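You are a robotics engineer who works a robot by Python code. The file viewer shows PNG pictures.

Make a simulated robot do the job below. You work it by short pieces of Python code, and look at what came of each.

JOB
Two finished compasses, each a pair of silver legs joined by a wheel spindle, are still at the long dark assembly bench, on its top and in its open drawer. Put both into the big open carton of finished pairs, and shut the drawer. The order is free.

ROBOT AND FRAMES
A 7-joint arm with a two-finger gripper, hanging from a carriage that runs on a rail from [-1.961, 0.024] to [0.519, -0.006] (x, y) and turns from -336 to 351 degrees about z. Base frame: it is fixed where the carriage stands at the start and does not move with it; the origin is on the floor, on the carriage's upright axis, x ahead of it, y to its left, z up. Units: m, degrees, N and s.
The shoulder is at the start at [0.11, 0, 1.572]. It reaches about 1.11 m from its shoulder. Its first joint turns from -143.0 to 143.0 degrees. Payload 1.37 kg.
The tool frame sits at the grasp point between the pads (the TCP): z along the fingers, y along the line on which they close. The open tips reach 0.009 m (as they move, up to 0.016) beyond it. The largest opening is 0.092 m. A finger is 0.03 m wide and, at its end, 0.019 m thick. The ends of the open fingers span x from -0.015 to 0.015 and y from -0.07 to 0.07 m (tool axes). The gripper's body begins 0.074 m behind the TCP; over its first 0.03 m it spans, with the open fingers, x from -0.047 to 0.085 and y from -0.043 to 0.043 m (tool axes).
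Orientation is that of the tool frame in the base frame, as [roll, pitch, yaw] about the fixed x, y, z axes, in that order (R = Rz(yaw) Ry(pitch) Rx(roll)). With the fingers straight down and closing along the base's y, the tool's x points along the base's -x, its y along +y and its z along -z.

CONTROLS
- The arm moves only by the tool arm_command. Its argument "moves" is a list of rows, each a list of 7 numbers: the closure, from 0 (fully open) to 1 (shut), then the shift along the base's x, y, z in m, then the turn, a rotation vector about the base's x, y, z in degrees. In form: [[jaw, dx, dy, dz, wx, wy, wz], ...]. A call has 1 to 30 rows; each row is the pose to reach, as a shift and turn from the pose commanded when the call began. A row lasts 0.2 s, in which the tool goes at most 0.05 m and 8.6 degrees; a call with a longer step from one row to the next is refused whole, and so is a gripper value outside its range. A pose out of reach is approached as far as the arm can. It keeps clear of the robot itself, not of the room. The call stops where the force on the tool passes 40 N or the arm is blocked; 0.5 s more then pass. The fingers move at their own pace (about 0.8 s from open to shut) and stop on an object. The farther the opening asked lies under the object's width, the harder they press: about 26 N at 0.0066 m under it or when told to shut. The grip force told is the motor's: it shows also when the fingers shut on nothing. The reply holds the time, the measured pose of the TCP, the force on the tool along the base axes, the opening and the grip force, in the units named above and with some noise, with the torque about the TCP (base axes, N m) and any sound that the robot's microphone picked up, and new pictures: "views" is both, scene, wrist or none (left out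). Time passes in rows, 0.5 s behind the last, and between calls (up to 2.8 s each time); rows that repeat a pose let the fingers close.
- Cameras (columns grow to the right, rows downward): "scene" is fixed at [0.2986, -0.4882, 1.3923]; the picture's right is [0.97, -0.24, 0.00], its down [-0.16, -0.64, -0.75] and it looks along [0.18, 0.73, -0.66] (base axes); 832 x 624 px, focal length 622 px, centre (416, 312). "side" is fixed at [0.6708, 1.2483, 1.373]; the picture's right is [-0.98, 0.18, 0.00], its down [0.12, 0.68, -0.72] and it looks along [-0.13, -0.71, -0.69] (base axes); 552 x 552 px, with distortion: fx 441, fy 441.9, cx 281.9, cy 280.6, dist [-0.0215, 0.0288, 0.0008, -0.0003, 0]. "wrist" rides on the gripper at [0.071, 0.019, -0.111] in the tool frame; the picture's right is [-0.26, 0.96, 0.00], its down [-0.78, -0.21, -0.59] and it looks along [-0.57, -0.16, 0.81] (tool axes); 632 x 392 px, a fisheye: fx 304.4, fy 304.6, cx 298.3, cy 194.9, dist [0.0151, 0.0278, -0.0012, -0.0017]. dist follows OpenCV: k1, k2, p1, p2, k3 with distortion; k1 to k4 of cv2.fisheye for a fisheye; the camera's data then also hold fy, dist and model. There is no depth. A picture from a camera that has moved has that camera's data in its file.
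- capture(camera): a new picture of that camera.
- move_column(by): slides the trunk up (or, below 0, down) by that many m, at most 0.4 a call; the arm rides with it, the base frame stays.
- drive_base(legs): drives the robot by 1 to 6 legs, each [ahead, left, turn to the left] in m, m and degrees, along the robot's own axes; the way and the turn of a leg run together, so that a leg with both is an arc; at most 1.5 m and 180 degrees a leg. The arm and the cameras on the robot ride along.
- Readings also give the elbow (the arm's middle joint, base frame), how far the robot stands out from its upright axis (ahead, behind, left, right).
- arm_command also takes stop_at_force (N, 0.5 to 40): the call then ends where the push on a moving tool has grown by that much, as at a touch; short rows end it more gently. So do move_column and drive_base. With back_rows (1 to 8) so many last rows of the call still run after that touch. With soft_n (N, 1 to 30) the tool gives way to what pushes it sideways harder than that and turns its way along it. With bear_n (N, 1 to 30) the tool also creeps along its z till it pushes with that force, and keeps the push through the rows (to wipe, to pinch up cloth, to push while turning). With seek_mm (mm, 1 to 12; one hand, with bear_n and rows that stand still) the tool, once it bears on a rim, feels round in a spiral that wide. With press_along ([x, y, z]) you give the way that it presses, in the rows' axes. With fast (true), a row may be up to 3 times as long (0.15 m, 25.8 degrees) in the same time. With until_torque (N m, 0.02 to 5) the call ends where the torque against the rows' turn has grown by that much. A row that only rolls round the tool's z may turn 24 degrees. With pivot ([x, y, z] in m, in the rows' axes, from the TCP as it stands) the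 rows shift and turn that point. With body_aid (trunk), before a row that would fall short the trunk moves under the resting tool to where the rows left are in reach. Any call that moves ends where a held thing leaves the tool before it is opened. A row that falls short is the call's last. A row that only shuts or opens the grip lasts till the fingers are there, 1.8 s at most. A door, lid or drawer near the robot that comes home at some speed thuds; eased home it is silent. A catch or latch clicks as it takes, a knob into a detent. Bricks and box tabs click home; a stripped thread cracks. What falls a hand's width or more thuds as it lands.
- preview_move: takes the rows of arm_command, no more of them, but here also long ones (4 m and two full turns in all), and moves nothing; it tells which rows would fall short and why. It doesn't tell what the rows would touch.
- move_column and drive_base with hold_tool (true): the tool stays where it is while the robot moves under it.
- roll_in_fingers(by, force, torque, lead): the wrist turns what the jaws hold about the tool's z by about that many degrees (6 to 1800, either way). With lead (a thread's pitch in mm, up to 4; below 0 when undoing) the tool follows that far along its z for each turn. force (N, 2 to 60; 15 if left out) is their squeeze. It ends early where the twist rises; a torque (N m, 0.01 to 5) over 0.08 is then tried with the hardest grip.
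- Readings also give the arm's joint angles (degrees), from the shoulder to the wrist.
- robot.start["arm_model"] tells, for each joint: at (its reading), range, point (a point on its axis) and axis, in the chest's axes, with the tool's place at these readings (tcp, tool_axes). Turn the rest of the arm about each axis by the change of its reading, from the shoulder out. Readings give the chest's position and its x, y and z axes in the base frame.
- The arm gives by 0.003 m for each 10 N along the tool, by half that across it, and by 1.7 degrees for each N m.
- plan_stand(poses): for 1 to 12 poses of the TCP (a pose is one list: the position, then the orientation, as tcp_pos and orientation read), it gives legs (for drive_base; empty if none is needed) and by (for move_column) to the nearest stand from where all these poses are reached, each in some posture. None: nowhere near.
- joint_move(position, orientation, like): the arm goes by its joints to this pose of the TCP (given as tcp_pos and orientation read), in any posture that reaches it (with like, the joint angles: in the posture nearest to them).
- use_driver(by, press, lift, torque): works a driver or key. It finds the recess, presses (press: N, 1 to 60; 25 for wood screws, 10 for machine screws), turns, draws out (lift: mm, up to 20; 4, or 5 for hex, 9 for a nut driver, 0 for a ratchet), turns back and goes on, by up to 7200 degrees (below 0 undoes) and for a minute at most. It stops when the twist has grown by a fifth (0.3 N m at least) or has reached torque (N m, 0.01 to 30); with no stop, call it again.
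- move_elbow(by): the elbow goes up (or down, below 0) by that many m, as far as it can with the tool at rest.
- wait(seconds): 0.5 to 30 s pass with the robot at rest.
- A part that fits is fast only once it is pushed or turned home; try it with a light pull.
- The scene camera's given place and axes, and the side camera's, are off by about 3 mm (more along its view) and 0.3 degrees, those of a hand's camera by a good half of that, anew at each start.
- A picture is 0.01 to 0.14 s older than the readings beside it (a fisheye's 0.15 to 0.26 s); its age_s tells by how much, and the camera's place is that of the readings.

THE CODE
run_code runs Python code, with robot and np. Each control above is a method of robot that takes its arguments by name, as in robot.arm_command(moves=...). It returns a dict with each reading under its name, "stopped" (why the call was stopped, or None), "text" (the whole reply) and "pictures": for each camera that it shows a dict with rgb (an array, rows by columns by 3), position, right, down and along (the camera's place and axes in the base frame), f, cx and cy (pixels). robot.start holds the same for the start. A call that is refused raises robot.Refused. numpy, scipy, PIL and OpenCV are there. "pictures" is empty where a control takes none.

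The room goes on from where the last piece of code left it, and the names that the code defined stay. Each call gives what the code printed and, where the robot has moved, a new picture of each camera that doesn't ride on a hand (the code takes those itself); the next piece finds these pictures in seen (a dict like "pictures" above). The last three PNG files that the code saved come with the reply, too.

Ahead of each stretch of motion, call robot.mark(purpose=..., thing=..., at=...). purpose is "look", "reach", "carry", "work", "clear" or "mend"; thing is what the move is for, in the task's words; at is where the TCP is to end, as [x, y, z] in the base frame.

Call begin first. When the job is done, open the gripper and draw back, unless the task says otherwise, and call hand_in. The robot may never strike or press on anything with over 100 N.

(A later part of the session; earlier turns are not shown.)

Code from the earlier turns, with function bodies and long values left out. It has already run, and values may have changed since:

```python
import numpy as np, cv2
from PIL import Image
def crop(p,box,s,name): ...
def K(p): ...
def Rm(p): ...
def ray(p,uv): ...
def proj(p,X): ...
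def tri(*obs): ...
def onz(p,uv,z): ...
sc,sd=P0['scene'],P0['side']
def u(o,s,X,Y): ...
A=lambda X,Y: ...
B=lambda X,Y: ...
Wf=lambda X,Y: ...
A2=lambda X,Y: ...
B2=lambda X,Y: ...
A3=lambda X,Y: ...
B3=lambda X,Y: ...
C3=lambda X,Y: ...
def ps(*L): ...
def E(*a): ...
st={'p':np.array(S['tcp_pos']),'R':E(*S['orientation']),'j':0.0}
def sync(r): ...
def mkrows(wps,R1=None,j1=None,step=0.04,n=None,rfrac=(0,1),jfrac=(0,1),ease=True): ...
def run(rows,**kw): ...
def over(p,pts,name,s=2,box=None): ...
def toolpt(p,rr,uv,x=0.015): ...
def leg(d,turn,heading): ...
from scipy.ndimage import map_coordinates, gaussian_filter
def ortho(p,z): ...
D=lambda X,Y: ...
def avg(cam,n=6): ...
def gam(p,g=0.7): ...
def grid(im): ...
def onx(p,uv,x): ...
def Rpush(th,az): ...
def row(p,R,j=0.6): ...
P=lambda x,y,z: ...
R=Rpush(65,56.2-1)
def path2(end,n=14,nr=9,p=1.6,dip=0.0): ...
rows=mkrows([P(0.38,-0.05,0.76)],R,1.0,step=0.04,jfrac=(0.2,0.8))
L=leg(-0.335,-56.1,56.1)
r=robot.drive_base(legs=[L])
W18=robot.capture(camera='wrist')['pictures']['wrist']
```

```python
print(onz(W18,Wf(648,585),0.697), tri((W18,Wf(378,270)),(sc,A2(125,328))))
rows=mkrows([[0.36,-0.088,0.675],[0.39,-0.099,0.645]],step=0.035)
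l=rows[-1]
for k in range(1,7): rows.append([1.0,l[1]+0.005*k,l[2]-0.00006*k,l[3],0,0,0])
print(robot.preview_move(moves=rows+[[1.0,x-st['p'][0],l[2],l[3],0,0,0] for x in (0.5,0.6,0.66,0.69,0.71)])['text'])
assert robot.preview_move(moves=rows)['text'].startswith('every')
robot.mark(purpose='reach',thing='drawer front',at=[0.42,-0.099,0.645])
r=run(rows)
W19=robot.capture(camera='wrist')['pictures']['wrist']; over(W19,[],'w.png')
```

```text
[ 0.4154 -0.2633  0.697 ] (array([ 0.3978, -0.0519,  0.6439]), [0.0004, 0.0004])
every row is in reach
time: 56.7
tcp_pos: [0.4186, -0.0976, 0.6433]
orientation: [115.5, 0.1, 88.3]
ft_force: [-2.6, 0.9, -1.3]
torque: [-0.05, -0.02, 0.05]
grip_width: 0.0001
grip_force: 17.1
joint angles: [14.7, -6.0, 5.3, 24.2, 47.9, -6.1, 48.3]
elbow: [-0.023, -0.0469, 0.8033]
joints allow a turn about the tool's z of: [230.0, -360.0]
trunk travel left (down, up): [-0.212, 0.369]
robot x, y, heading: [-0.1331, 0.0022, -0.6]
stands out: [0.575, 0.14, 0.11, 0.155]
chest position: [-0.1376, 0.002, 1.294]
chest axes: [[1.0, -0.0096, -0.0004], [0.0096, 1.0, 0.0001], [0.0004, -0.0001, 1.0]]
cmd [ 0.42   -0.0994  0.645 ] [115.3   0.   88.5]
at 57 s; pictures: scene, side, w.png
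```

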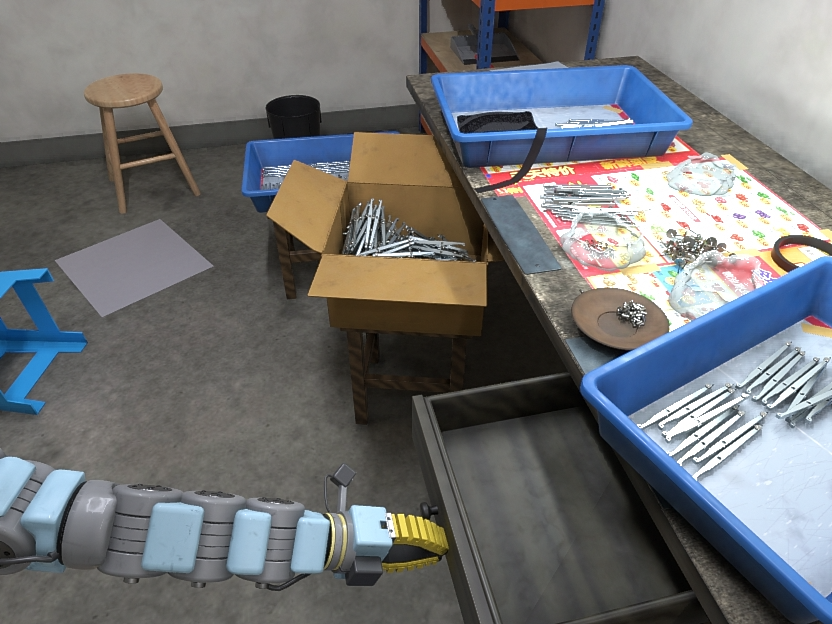

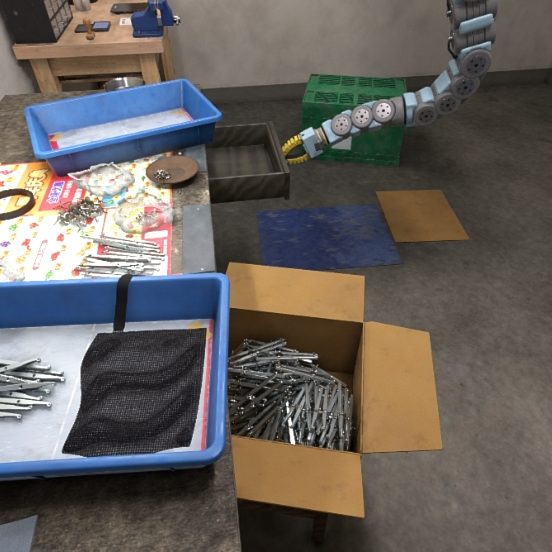

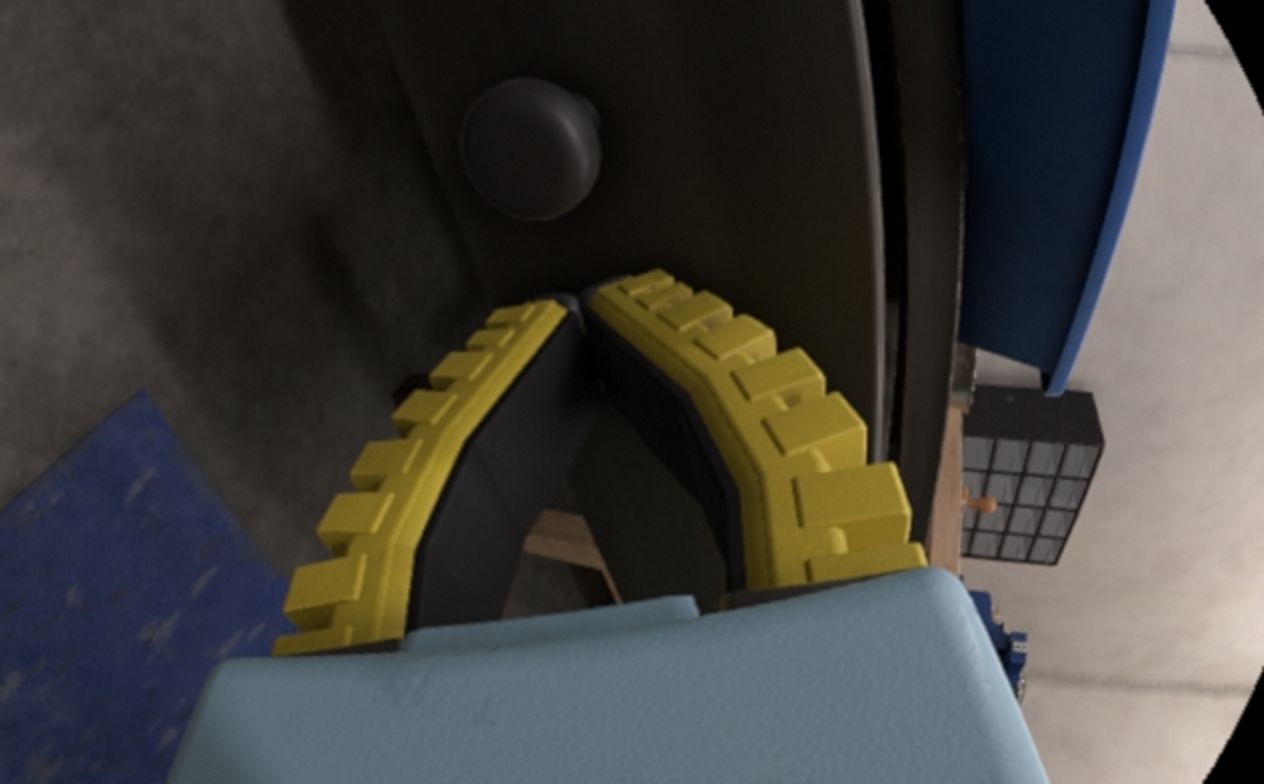

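```python
robot.mark(purpose='work',thing='drawer',at=[0.68,-0.102,0.645])
dv=np.array([1,-0.012,0])
r=run(mkrows([st['p']+dv*(0.632-st['p'][0])],step=0.02))
assert not r['stopped'] and np.linalg.norm(r['ft_force'])<12
r=run(mkrows([st['p']+dv*0.072],step=0.004,ease=False),stop_at_force=8)
W20=robot.capture(camera='wrist')['pictures']['wrist']; over(gam(W20),[],'w.png')
c9=robot.capture(camera='side')['pictures']['side']; over(gam(c9),[],'a.png',7,(170,90,310,220))
```

```text
time: 60.7
tcp_pos: [0.6302, -0.1022, 0.6456]
orientation: [115.4, 0.1, 88.3]
ft_force: [0.0, 0.4, 0.6]
torque: [0.01, -0.01, 0.02]
grip_width: 0.0001
grip_force: 17.2
joint angles: [7.7, 5.9, 2.6, 13.7, 53.0, -4.0, 38.5]
elbow: [0.1932, -0.056, 0.8218]
joints allow a turn about the tool's z of: [200.0, -230.0]
trunk travel left (down, up): [-0.212, 0.369]
robot x, y, heading: [-0.1331, 0.0022, -0.6]
stands out: [0.787, 0.14, 0.11, 0.155]
chest position: [-0.1354, 0.0014, 1.2953]
chest axes: [[1.0, -0.0097, 0.0], [0.0097, 1.0, -0.0001], [0.0, 0.0001, 1.0]]
cmd [ 0.632  -0.1019  0.645 ] [115.3   0.   88.5]
time: 63.3
tcp_pos: [0.6602, -0.1019, 0.6422]
orientation: [115.4, 0.1, 88.5]
ft_force: [-4.4, 1.5, 1.1]
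torque: [0.0, -0.08, 0.13]
grip_width: 0.0001
grip_force: 16.3
joint angles: [9.3, 8.2, 1.4, 10.9, 70.9, -3.4, 17.6]
elbow: [0.2274, -0.0607, 0.8355]
joints allow a turn about the tool's z of: [280.0, -190.0]
trunk travel left (down, up): [-0.212, 0.369]
robot x, y, heading: [-0.1331, 0.0022, -0.6]
stands out: [0.816, 0.14, 0.11, 0.149]
chest position: [-0.1359, 0.0017, 1.2953]
chest axes: [[1.0, -0.0096, -0.0005], [0.0096, 1.0, 0.0002], [0.0005, -0.0002, 1.0]]
heard: thud
stopped in row 10: the force on the tool changed by as much as was asked; the commanded pose now lies on the row's line, as far along as the tool got
cmd [ 0.6602 -0.1019  0.6422] [115.4   0.1  88.5]
at 63 s; pictures: scene, side, w.png, a.png
```

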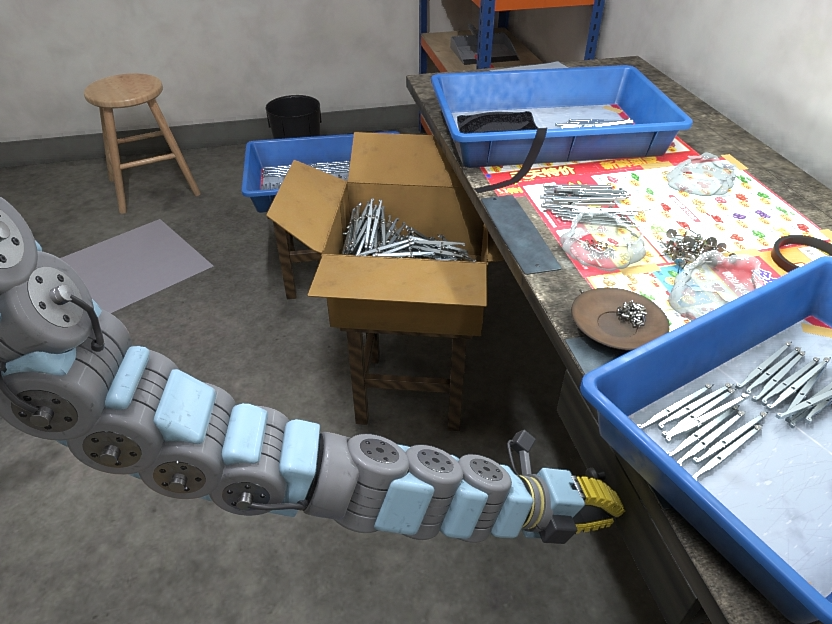

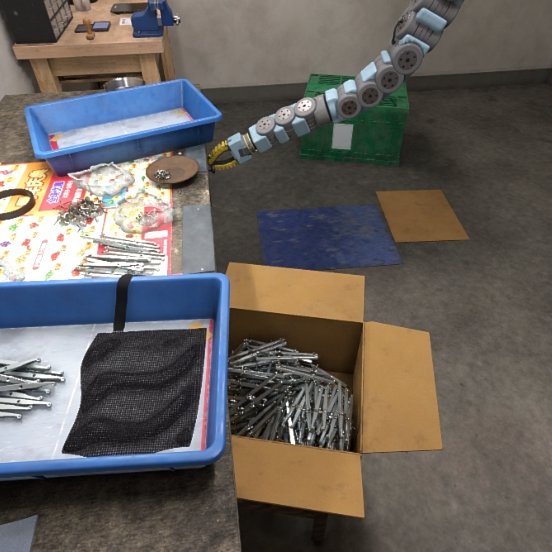

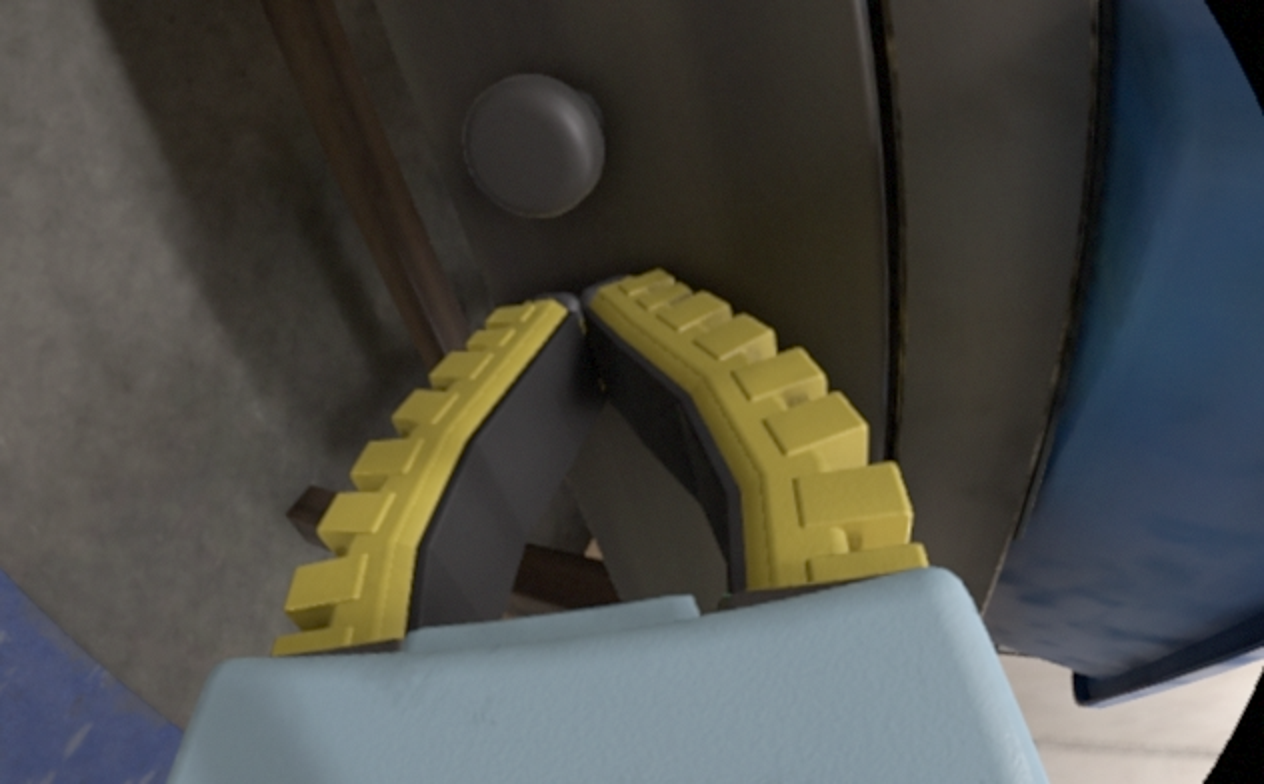

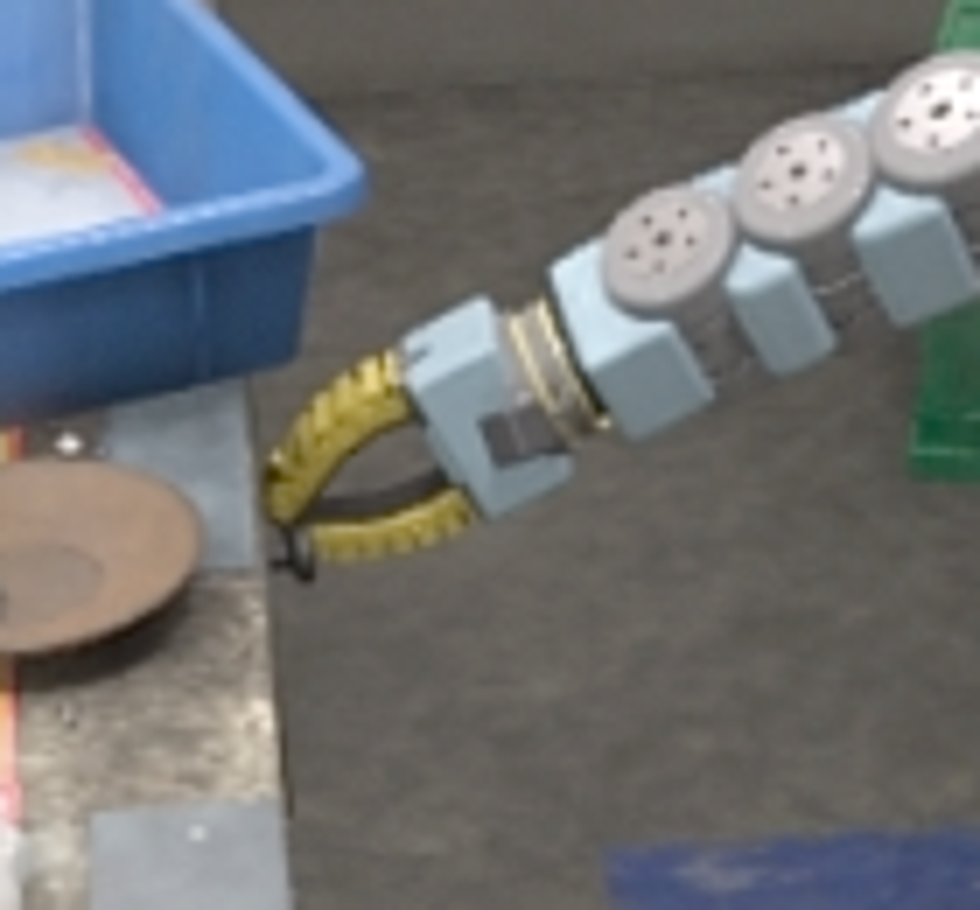

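```python
tg=[0.48,-0.10,0.68]
rows=mkrows([[0.61,-0.102,0.645],tg],j1=0.0,step=0.035,jfrac=(0.25,0.95))
assert robot.preview_move(moves=rows)['text'].startswith('every')
robot.mark(purpose='clear',thing='drawer',at=tg)
r=run(rows)
scE=avg('scene',3); sdE=avg('side',3)
W21=robot.capture(camera='wrist')['pictures']['wrist']; over(gam(W21),[],'w.png')
over(gam(scE,0.55),[],'a.png',3,(500,320,780,624))
def df(a,b):
    a=gaussian_filter(a['rgb'].astype(float).mean(2),1); b=gaussian_filter(b['rgb'].astype(float).mean(2),1); b*=np.median(a/np.maximum(b,1)); return np.clip(abs(a-b)*4,0,255).astype(np.uint8)
d1=df(sc,scE); d2=np.zeros((624,552),np.uint8); d2[:552]=df(sd,sdE)
Image.fromarray(np.hstack([d1,d2])).save('d.png')
```

```text
time: 65.2
tcp_pos: [0.4829, -0.0995, 0.6839]
orientation: [115.4, -0.1, 88.3]
ft_force: [0.1, 0.1, -0.6]
torque: [-0.01, 0.02, -0.02]
grip_width: 0.0921
grip_force: 0.1
joint angles: [18.4, -3.6, 0.6, 24.8, 34.4, -9.7, 52.7]
elbow: [0.0384, -0.0262, 0.8091]
joints allow a turn about the tool's z of: [200.0, -360.0]
trunk travel left (down, up): [-0.212, 0.369]
robot x, y, heading: [-0.1331, 0.0022, -0.6]
stands out: [0.656, 0.14, 0.11, 0.155]
chest position: [-0.1354, 0.0015, 1.2955]
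chest axes: [[1.0, -0.0097, 0.0], [0.0097, 1.0, -0.0001], [0.0, 0.0001, 1.0]]
cmd [ 0.48 -0.1   0.68] [115.4   0.1  88.5]
at 65 s; pictures: scene, side, w.png, a.png, d.png
```

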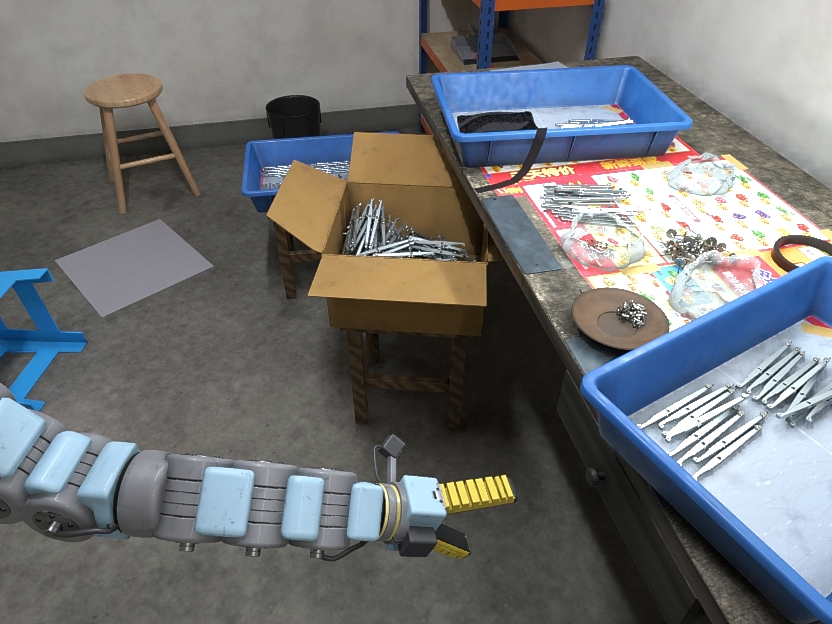

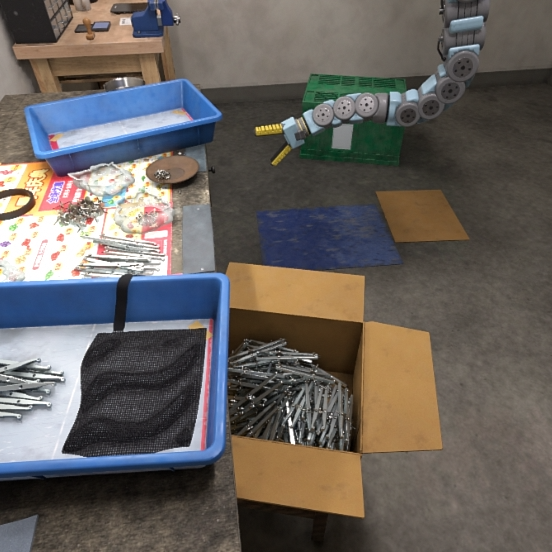

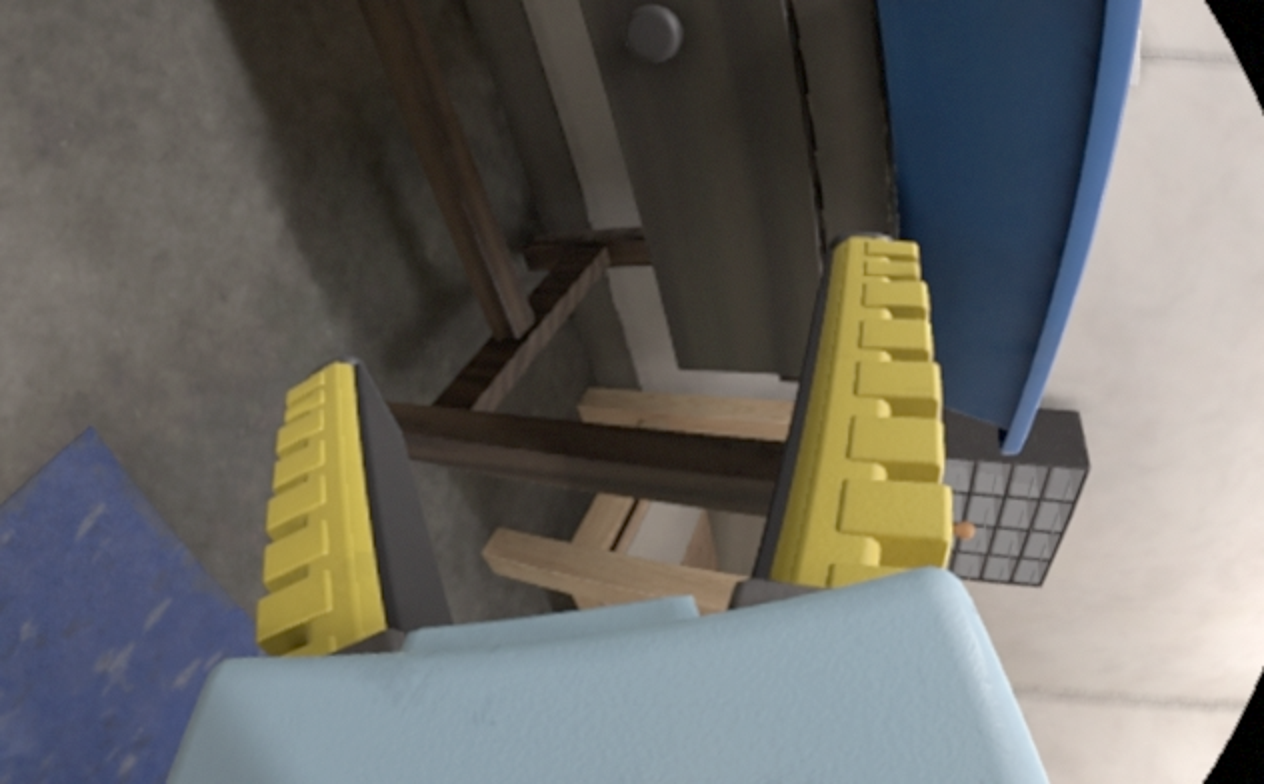

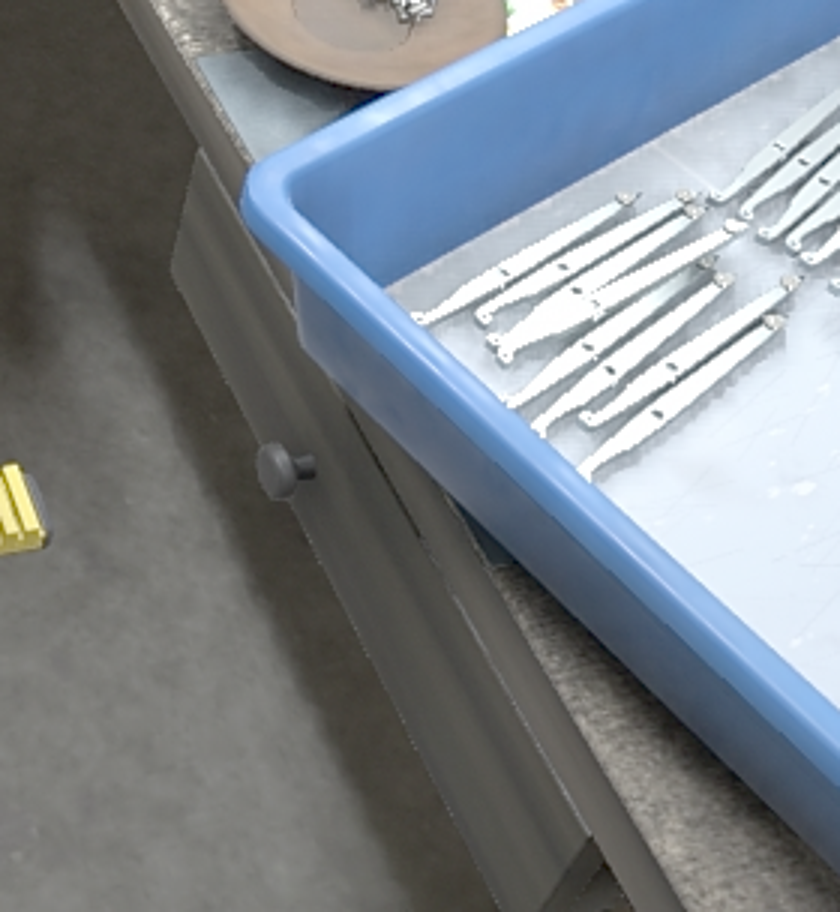

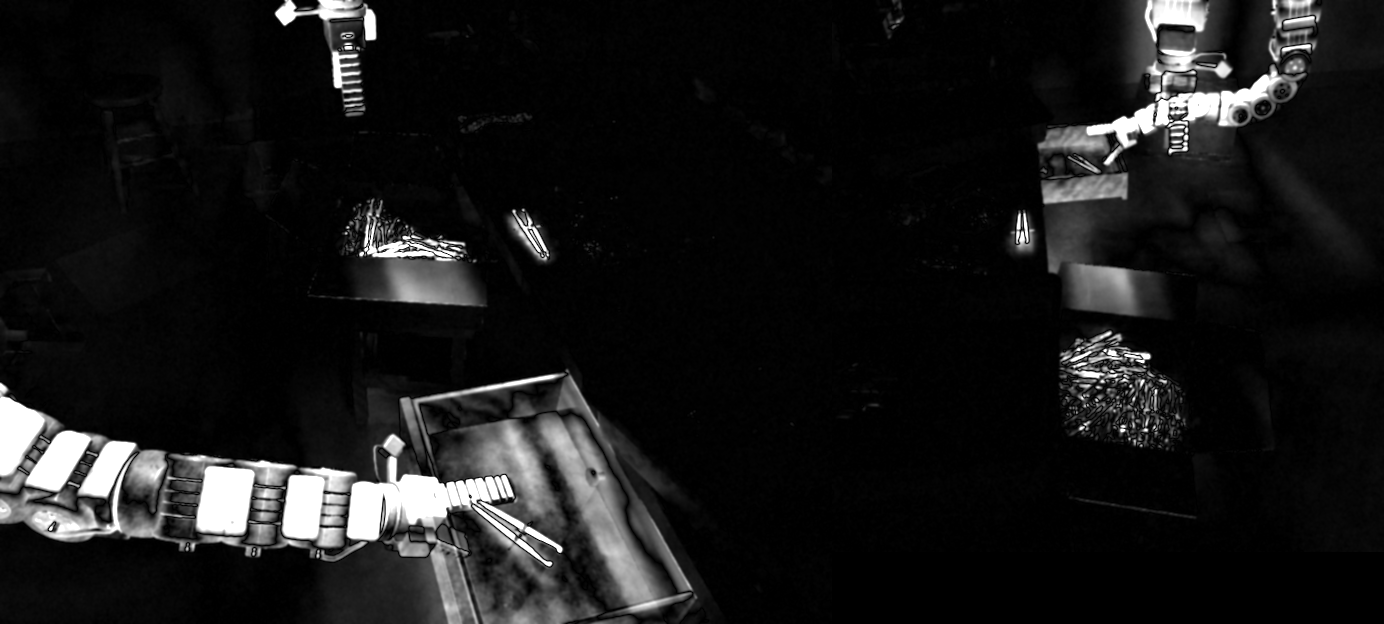

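```python
F=lambda X,Y:u((500,320),3,X,Y)
print('knob now',tri((scE,F(277,470)),(W21,Wf(655,33))))
print('knob while pressed home',onz(W20,Wf(535,146),0.644))
print('front top',onz(scE,F(199,147),0.697),onz(scE,F(589,835),0.697))
print('bench edge',onz(scE,F(200,60),0.742),onz(scE,F(680,905),0.742))
```

```text
knob now (array([ 0.6598, -0.0533,  0.6435]), [0.0012, 0.0012])
knob while pressed home [ 0.6607 -0.0531  0.644 ]
front top [0.6804 0.1021 0.697 ] [ 0.6757 -0.2586  0.697 ]
bench edge [0.6811 0.12   0.742 ] [ 0.6678 -0.3017  0.742 ]
at 65 s; pictures: none, as the robot has not moved
```

Request:
hand_in()

```text
Handed in.
```

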